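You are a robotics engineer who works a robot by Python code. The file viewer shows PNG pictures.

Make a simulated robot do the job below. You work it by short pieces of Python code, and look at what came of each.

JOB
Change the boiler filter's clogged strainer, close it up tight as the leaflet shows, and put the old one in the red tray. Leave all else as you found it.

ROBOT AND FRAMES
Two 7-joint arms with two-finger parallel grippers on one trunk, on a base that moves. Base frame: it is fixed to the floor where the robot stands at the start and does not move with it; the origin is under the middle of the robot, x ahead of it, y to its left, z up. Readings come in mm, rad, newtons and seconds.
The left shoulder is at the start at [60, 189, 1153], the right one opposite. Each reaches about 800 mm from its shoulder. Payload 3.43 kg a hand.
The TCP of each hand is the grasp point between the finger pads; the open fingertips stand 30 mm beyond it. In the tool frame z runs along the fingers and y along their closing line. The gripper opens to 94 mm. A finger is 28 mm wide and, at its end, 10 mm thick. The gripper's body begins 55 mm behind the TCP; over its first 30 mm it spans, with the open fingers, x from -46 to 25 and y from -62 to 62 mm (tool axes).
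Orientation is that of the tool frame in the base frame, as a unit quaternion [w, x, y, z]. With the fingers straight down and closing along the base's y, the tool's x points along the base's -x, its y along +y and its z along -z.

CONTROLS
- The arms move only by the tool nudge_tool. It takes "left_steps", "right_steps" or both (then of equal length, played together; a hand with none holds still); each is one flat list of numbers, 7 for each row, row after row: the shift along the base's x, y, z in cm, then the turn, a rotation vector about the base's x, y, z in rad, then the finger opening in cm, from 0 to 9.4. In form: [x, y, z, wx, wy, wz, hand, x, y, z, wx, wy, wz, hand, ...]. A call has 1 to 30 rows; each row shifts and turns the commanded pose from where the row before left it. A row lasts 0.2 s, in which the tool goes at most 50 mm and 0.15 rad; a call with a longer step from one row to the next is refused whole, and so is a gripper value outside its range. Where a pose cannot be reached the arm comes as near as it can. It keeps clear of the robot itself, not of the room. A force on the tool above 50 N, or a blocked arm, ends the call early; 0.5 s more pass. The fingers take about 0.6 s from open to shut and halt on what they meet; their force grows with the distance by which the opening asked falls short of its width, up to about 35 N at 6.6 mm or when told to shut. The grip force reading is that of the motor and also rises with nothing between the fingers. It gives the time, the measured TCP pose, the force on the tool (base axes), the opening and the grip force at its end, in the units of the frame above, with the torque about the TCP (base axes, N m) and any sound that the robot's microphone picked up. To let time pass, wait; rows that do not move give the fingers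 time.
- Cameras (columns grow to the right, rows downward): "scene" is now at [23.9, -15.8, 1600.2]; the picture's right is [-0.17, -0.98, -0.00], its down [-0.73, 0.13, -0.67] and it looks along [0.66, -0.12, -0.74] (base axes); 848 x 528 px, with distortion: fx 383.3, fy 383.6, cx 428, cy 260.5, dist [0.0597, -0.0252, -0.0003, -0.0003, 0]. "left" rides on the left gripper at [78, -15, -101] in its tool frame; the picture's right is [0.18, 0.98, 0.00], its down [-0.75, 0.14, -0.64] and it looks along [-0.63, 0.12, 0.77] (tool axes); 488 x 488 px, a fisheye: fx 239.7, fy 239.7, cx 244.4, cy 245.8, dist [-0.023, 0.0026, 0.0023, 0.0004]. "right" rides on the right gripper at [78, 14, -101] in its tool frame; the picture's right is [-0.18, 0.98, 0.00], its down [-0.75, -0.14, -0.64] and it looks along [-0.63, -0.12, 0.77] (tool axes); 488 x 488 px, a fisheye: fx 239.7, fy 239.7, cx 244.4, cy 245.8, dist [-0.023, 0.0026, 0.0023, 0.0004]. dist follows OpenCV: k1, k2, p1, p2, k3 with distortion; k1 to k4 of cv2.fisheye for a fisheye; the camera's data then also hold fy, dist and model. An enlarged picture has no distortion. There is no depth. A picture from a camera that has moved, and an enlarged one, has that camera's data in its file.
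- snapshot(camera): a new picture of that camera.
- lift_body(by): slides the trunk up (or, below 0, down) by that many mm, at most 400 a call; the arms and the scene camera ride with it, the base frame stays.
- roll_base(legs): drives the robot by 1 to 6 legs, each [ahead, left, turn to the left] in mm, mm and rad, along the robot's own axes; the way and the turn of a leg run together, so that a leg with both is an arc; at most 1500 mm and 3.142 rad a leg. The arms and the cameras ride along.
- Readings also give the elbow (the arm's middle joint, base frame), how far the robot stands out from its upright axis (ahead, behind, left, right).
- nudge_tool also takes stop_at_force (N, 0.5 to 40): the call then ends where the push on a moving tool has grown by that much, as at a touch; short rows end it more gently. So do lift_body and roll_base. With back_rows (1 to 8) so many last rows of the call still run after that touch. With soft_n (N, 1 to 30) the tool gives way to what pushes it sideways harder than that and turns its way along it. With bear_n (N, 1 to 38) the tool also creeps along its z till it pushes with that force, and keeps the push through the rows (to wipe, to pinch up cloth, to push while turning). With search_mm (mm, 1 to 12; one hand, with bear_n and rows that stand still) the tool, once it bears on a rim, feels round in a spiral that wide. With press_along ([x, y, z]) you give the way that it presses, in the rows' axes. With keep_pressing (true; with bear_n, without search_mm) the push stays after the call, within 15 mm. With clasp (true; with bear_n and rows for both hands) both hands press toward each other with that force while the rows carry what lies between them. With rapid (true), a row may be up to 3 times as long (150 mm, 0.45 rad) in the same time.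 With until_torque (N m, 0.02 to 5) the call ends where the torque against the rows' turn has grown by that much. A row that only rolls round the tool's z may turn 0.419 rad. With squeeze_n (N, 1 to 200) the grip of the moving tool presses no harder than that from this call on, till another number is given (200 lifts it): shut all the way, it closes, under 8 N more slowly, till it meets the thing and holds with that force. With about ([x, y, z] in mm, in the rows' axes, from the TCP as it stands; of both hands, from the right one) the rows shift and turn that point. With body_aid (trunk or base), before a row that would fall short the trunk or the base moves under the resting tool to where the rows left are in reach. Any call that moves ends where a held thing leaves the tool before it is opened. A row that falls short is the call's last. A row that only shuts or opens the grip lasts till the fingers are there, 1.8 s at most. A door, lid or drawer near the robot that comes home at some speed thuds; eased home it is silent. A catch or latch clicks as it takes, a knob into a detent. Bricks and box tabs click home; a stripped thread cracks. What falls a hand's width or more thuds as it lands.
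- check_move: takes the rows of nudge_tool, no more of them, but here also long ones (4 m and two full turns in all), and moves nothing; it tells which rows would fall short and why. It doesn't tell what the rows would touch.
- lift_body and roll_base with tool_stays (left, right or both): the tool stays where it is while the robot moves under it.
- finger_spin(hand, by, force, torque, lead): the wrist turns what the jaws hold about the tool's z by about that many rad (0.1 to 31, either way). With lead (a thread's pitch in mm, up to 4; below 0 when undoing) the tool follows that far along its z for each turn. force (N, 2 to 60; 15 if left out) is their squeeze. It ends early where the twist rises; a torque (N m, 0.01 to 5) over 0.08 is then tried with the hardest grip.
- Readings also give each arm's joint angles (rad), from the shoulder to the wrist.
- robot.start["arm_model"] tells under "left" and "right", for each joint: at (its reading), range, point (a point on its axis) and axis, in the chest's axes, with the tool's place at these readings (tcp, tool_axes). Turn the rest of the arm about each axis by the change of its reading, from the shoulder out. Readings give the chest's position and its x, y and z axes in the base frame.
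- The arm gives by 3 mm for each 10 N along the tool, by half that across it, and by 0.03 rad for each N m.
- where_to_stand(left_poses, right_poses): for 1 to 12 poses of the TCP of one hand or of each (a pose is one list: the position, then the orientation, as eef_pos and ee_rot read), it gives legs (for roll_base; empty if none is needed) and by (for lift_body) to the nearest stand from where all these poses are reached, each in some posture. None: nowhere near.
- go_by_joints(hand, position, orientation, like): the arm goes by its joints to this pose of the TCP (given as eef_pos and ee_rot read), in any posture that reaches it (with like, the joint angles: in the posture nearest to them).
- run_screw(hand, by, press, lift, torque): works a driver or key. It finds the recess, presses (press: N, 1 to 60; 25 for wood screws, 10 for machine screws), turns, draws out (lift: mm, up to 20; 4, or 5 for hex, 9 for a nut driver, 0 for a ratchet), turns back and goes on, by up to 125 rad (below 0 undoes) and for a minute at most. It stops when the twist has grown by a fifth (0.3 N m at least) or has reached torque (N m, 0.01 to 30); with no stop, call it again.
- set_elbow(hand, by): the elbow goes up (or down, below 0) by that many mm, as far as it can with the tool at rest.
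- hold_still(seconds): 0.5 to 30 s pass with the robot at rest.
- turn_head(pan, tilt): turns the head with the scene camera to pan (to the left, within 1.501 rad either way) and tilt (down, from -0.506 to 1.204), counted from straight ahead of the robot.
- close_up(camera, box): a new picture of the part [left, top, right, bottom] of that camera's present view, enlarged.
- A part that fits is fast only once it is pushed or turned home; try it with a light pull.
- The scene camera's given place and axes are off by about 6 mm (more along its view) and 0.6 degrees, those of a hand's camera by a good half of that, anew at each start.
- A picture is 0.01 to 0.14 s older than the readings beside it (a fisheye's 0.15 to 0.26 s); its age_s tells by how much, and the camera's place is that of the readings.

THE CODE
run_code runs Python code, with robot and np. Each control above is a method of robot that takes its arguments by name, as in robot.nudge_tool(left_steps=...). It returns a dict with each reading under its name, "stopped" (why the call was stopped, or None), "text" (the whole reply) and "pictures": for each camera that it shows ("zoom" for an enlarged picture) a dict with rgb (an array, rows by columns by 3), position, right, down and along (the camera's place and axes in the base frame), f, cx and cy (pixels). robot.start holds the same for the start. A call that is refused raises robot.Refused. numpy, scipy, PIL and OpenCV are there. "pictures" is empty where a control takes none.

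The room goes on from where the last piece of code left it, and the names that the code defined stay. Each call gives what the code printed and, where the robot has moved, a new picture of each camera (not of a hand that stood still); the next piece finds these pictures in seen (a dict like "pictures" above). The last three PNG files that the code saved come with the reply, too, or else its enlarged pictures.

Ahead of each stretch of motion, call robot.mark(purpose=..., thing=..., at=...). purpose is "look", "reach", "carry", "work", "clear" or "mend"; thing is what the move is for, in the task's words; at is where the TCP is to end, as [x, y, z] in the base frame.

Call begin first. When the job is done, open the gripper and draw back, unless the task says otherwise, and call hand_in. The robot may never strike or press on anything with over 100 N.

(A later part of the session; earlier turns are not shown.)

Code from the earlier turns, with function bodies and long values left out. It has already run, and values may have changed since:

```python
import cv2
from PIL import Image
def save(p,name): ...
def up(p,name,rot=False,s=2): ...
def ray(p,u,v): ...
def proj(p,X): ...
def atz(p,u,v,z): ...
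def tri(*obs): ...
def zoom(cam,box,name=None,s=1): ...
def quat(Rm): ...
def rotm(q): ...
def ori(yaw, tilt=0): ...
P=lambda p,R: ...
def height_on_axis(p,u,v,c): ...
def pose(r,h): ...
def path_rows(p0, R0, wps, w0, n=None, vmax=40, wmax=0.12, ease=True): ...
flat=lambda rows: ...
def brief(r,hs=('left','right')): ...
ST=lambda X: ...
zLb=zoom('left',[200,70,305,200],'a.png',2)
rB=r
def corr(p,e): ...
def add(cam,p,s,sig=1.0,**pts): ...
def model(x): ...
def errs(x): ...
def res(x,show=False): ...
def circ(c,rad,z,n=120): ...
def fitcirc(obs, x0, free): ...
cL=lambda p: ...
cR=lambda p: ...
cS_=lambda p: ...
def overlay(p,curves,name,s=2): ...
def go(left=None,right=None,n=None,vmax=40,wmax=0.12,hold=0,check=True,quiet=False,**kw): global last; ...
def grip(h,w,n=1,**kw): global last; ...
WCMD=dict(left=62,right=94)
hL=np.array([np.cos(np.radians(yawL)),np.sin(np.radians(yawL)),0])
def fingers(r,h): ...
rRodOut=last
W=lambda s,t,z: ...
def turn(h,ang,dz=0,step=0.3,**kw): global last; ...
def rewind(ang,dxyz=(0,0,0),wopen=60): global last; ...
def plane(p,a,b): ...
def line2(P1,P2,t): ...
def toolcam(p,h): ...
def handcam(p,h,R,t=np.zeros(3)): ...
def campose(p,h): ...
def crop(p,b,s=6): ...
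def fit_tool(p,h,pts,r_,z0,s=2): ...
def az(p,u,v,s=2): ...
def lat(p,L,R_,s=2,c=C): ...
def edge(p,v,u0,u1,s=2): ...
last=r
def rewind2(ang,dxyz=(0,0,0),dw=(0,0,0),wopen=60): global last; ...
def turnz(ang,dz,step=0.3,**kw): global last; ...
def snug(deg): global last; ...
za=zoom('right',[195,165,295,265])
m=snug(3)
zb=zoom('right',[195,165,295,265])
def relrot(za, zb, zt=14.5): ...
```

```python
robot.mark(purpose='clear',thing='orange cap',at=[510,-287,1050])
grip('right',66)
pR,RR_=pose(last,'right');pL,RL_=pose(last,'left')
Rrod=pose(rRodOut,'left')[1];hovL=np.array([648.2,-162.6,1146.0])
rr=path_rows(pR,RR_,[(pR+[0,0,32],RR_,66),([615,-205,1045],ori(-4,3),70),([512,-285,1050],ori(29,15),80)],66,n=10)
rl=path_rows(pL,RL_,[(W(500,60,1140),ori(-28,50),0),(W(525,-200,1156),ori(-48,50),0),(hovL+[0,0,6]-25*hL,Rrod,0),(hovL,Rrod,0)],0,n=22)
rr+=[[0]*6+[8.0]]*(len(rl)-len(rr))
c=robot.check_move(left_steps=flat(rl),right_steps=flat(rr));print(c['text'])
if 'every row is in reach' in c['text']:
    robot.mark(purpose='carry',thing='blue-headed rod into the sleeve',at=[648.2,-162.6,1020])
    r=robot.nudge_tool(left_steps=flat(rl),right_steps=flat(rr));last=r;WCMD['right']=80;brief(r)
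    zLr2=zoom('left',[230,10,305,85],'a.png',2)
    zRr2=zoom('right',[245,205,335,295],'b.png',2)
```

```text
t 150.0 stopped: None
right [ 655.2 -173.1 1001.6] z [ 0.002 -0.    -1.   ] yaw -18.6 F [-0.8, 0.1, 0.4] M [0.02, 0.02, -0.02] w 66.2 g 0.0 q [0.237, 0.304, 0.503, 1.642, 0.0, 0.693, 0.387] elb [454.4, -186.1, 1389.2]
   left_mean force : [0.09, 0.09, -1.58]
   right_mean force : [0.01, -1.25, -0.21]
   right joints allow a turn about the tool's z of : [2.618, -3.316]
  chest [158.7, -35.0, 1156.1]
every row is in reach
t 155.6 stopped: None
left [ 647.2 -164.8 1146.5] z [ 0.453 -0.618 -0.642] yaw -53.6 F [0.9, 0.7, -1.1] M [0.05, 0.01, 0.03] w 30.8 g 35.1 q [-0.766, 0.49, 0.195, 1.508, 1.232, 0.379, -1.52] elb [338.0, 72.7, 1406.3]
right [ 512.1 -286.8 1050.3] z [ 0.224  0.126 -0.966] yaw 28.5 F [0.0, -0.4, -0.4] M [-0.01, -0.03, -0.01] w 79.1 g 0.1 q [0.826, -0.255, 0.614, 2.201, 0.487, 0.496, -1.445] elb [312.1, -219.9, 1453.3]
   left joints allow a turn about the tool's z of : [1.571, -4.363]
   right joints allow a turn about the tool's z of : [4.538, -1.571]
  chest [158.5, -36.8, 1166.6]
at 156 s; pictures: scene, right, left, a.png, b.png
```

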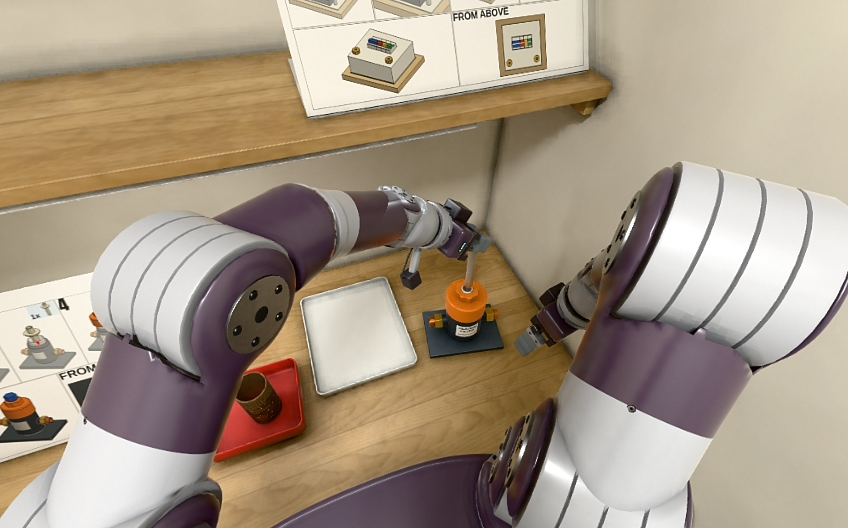

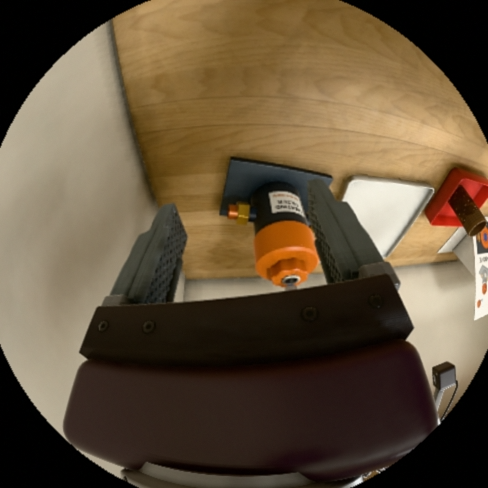

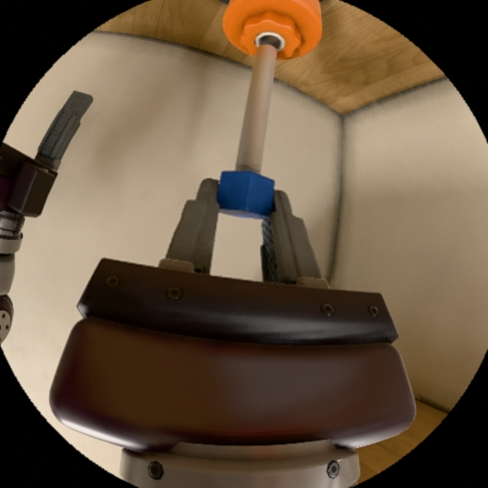

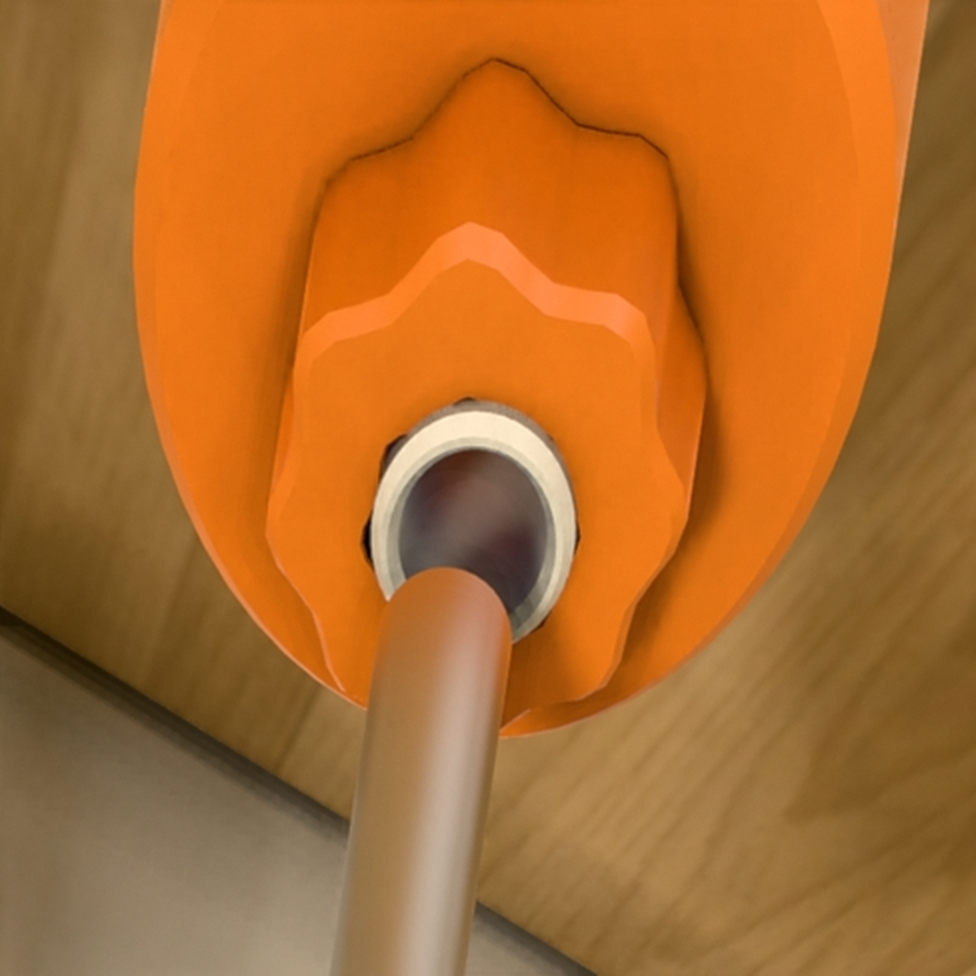

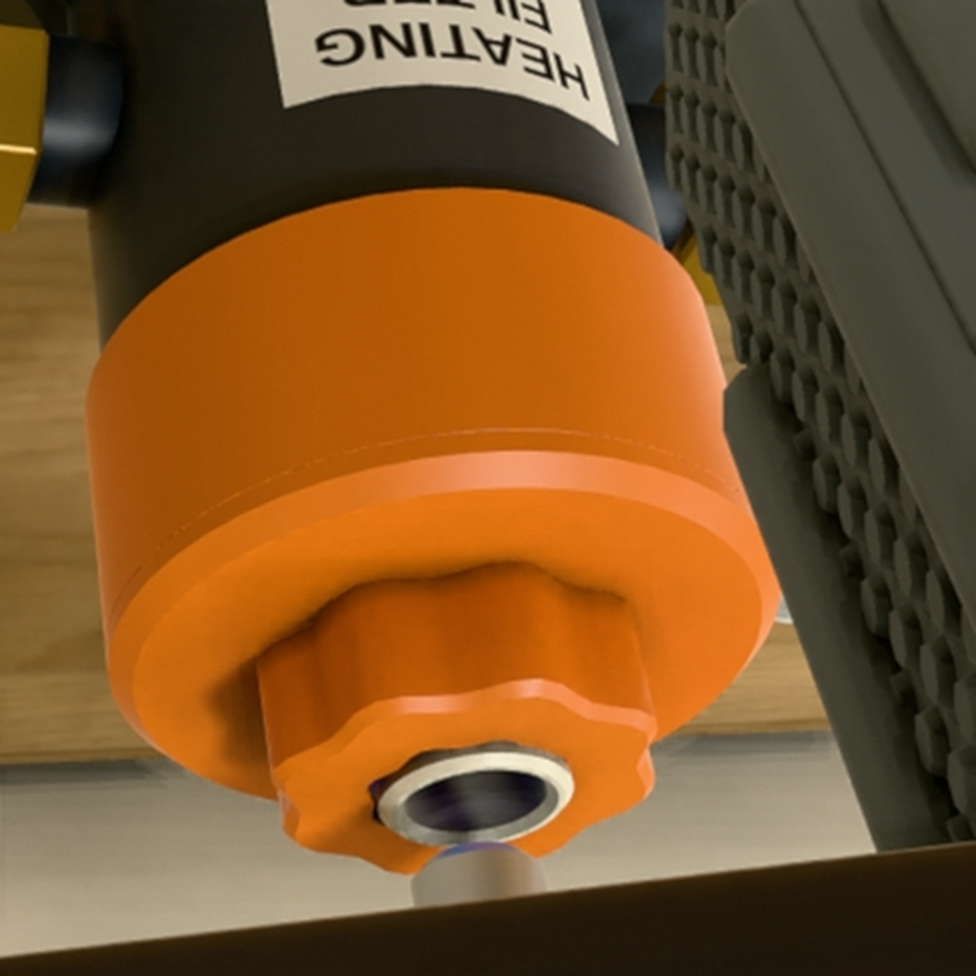

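```python
a=fitcirc([(cL(zLr2),2,[(372,530),(400,450),(475,410),(545,450),(577,530),(555,605),(515,641),(383,590)]),(cR(zRr2),2,[(378,810),(415,770),(490,752),(550,762),(574,785),(540,825),(430,845),(392,833)])],[655,-174,11.9,988],[0,1,3]);print('sleeve',a)
b=fitcirc([(cL(zLr2),2,[(385,608),(410,578),(445,567),(485,584),(509,622)]),(cR(zRr2),2,[(413,878),(440,853),(485,842),(520,850),(542,870)])],[655,-174,7.4,1000],[0,1,3]);print('rod tip',b)
q=cL(zLr2);print('left view: sleeve',lat(q,(372,530),(577,535)),'rod',lat(q,edge(zLr2,660,360,390),edge(zLr2,680,495,520)))
q=cR(zRr2);print('right view: sleeve',lat(q,(378,810),(574,785)),'rod',lat(q,edge(zRr2,890,400,425),edge(zRr2,880,535,555)))
print('cap bottom',fitcirc([(cR(zRr2),2,[(90,378),(150,295),(250,228),(350,197),(450,187),(570,200),(660,245)])],[a[0][0],a[0][1],42.9,925],[3]))
```

```text
sleeve (array([ 653.9, -171.8,   11.9,  989. ]), 1.01)
rod tip (array([ 653.5, -173.7,    7.4,  999.1]), 1.11)
left view: sleeve (np.float64(0.76), np.float64(12.0), np.float64(-48.3)) rod (np.float64(-0.97), np.float64(8.0), np.float64(-48.3))
right view: sleeve (np.float64(3.18), np.float64(12.0), np.float64(31.4)) rod (np.float64(1.49), np.float64(7.9), np.float64(31.4))
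cap bottom (array([ 653.9, -171.8,   42.9,  926.3]), 1.73)
at 156 s; pictures: none, as the robot has not moved
```

```python
rows=[[0.04,0.21,-0.1,0,0,0,0],[0,0,-0.3,0,0,0,0]]+[[0,0,-0.5,0,0,0,0]]*24+[[0,0,-0.3,0,0,0,0]]*4
r=robot.nudge_tool(left_steps=flat(rows),stop_at_force=6);last=r;brief(r,('left',))
zE=zoom('left',[180,130,310,250],'a.png',2)
```

```text
t 161.9 stopped: stopped in row 29 (left hand): the force on the tool changed by as much as was asked; the commanded pose now lies on the row's line, as far along as the tool got
left [ 649.2 -161.6 1021.8] z [ 0.453 -0.618 -0.642] yaw -53.6 F [-0.3, -0.7, 1.2] M [0.05, -0.01, 0.01] w 30.8 g 35.4 q [-0.761, 0.504, 0.675, 1.237, 1.815, 0.372, -2.147] elb [371.5, 55.2, 1335.5]
   left joints allow a turn about the tool's z of : [1.92, -5.411]
   stopped in row 29 (left hand) : the force on the tool changed by as much as was asked; the commanded pose now lies on the row's line, as far along as the tool got
  chest [158.4, -36.8, 1166.5]
at 162 s; pictures: scene, left, a.png
```

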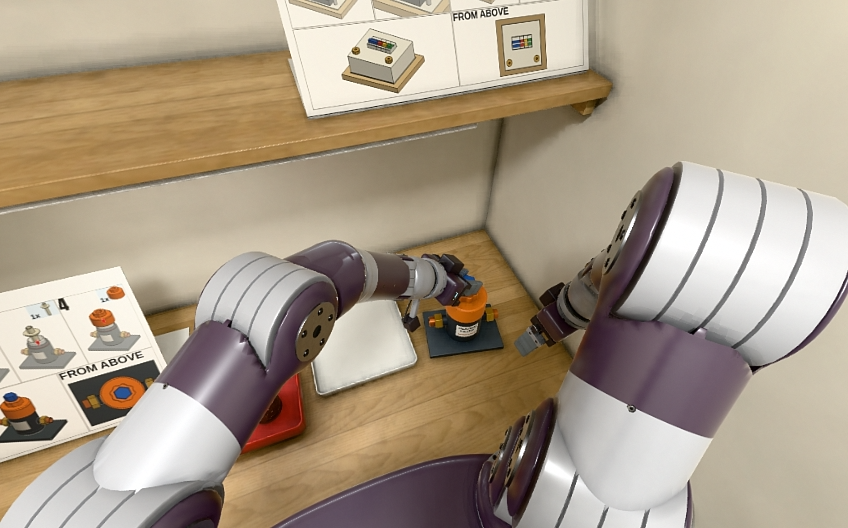

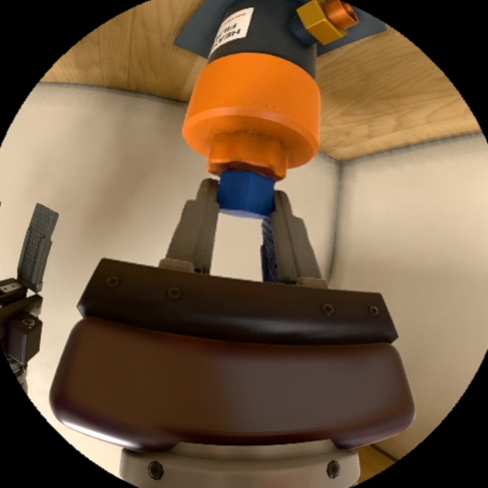

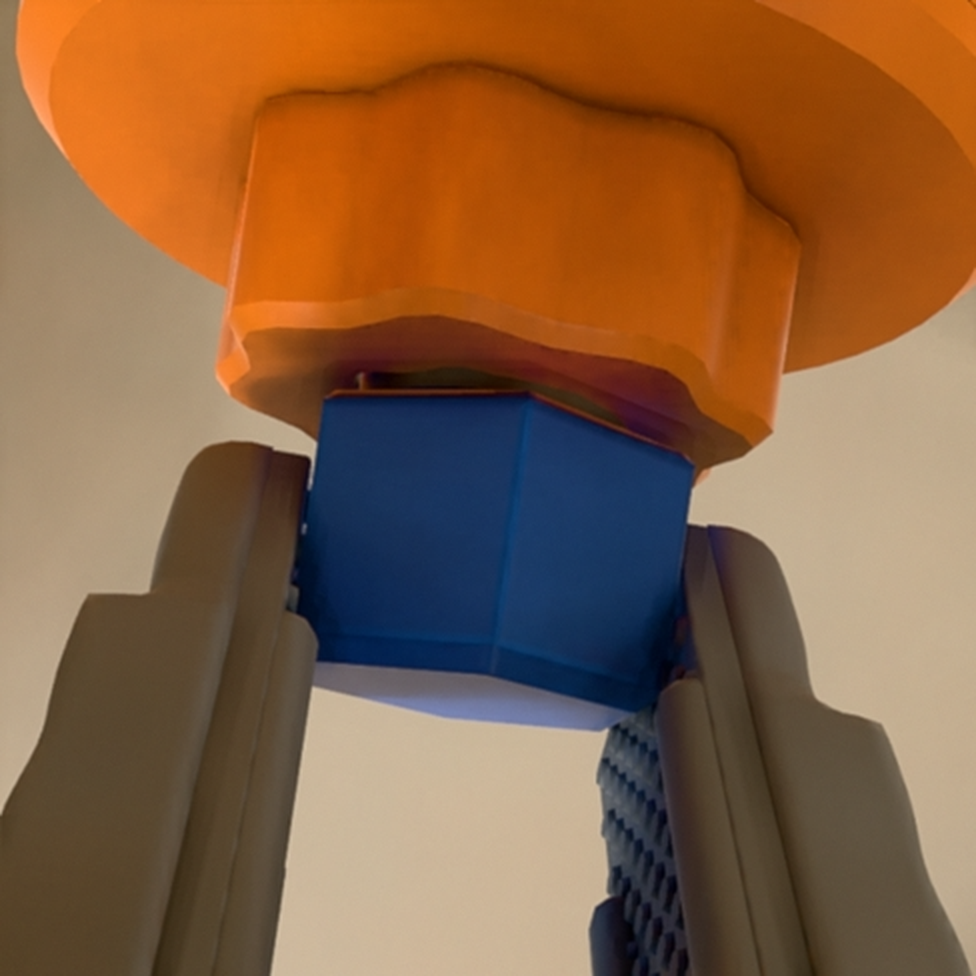

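```python
robot.mark(purpose='clear',thing='blue-headed rod',at=[582.5,-81.9,1065])
grip('left',56)
p0,R0_=pose(last,'left')
r=go(left=[(p0-22*R0_[:,2],R0_,62),([582.5,-81.9,1064.8],pose(rB,'left')[1],80)],n=6)
zF=zoom('left',[200,70,305,200])
Image.fromarray(np.hstack([cv2.resize(zLb['rgb'],None,fx=1.5,fy=1.5,interpolation=cv2.INTER_CUBIC),cv2.resize(zF['rgb'],None,fx=1.5,fy=1.5,interpolation=cv2.INTER_CUBIC)])).save('a.png')
zG=zoom('scene',[190,255,520,470],'b.png',1.3)
zH=zoom('right',[400,150,488,250],'c.png',1.5)
```

```text
t 163.4 stopped: None
left [ 648.2 -161.  1022.4] z [ 0.453 -0.618 -0.642] yaw -53.6 F [0.3, 0.1, 0.2] M [0.0, -0.01, 0.02] w 55.7 g 0.2 q [-0.759, 0.501, 0.677, 1.239, 1.813, 0.374, -2.147] elb [367.3, 55.8, 1334.7]
   left_mean force : [0.14, 0.07, 0.14]
   right_mean force : [0.02, 0.27, -0.13]
   left joints allow a turn about the tool's z of : [1.92, -5.411]
  chest [158.5, -36.8, 1166.6]
t 165.2 stopped: None
left [ 582.4  -81.7 1064.3] z [ 0.437 -0.631 -0.641] yaw -55.2 F [-0.7, 0.8, 0.4] M [0.01, 0.0, -0.03] w 82.3 g 0.0 q [-0.632, 0.075, 0.838, 1.571, 1.782, 0.483, -2.246] elb [310.4, 111.1, 1389.8]
   left joints allow a turn about the tool's z of : [1.396, -5.411]
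  chest [157.2, -35.1, 1160.4]
at 165 s; pictures: scene, left, a.png, b.png, c.png
```

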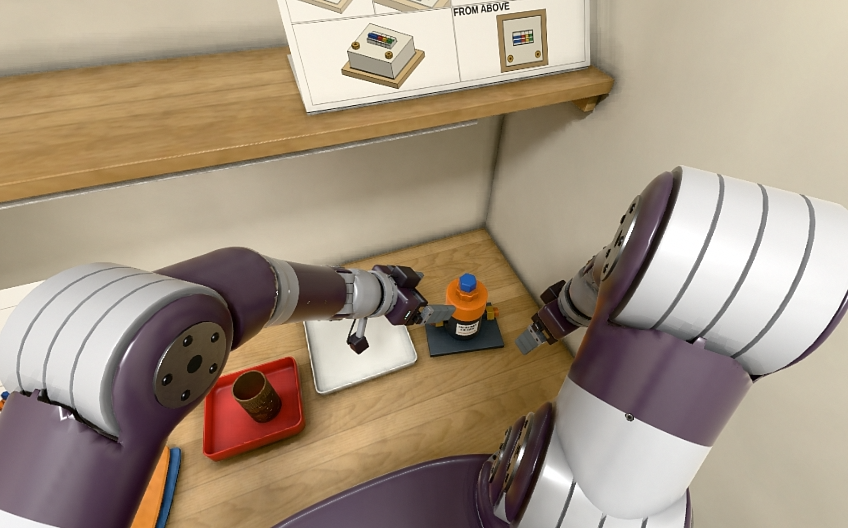

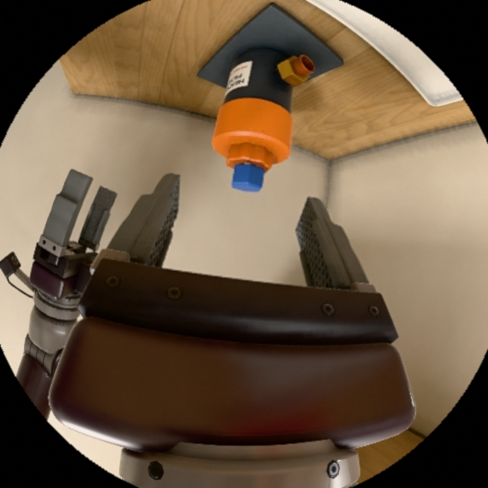

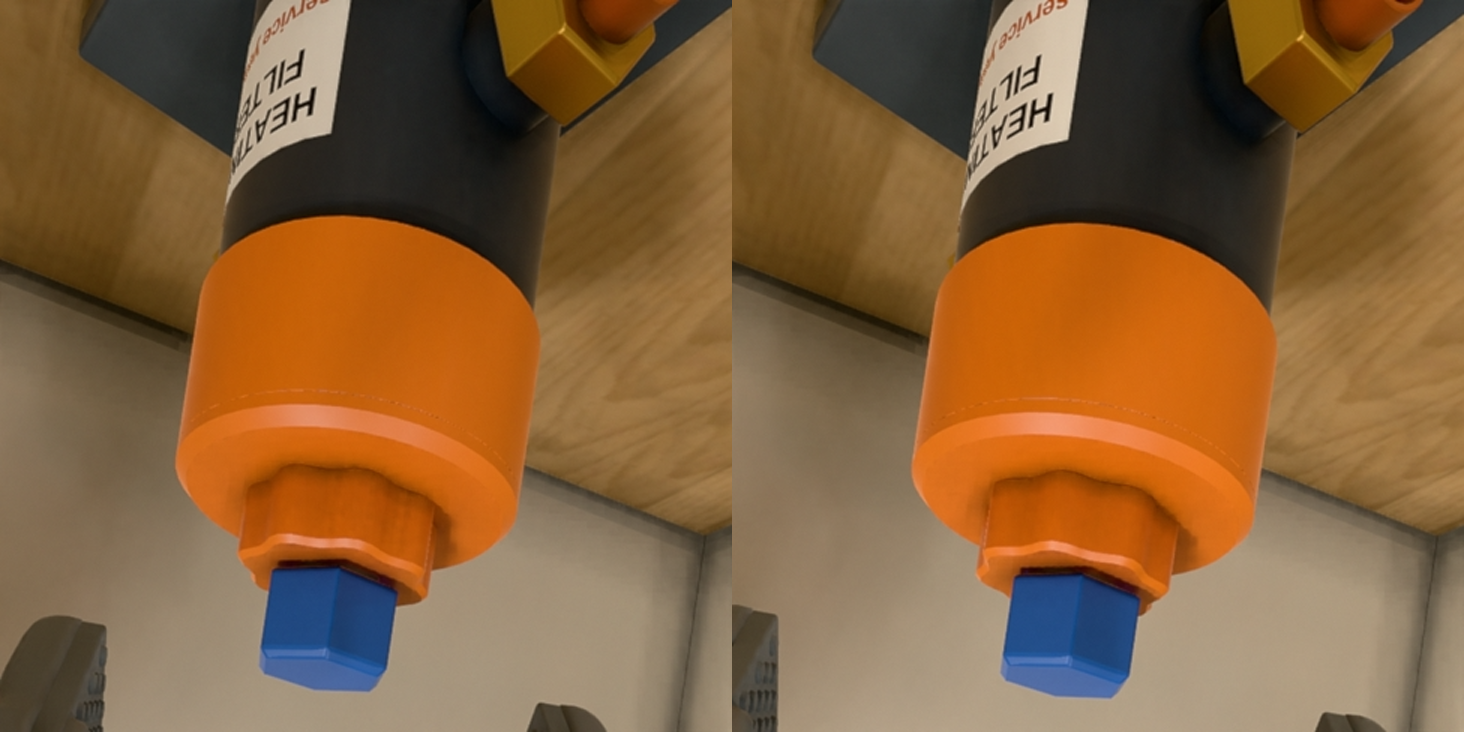

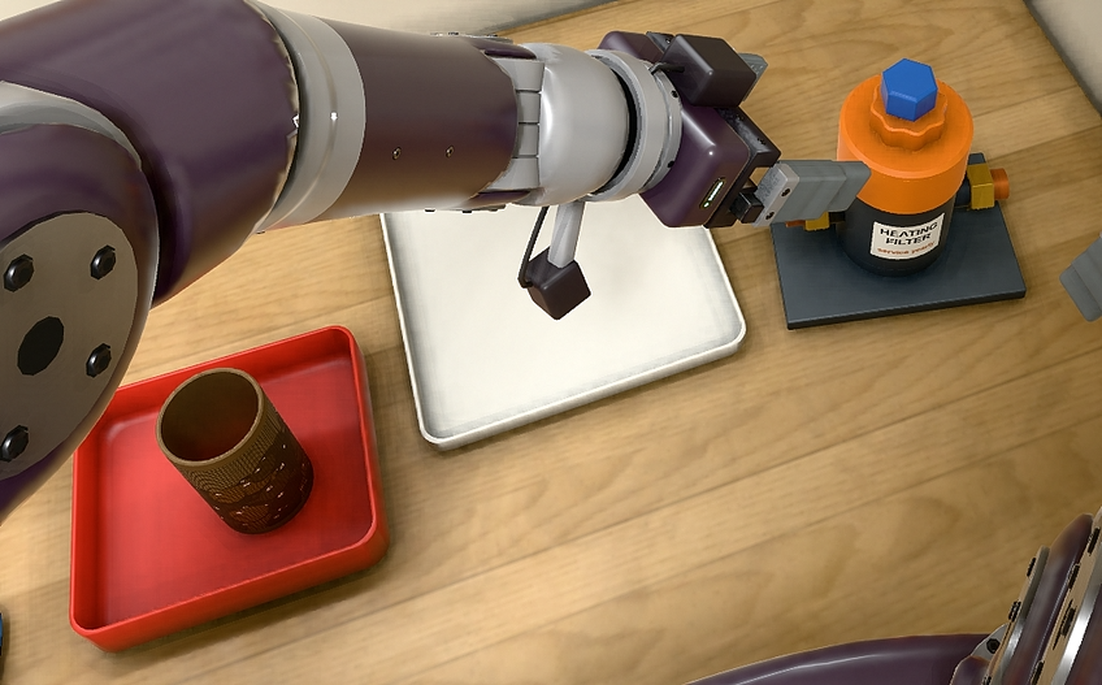

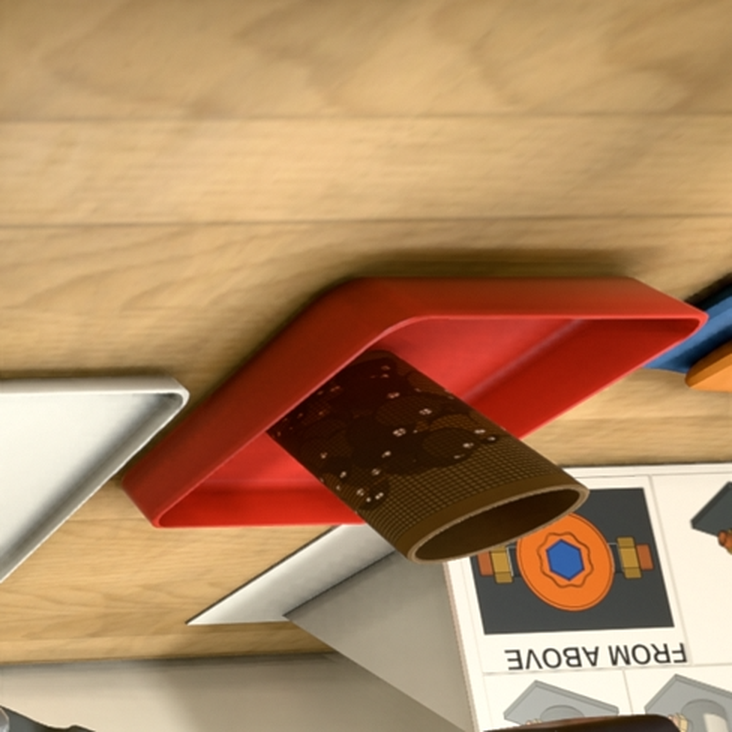

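Request:
hand_in()

```text
Handed in.
```

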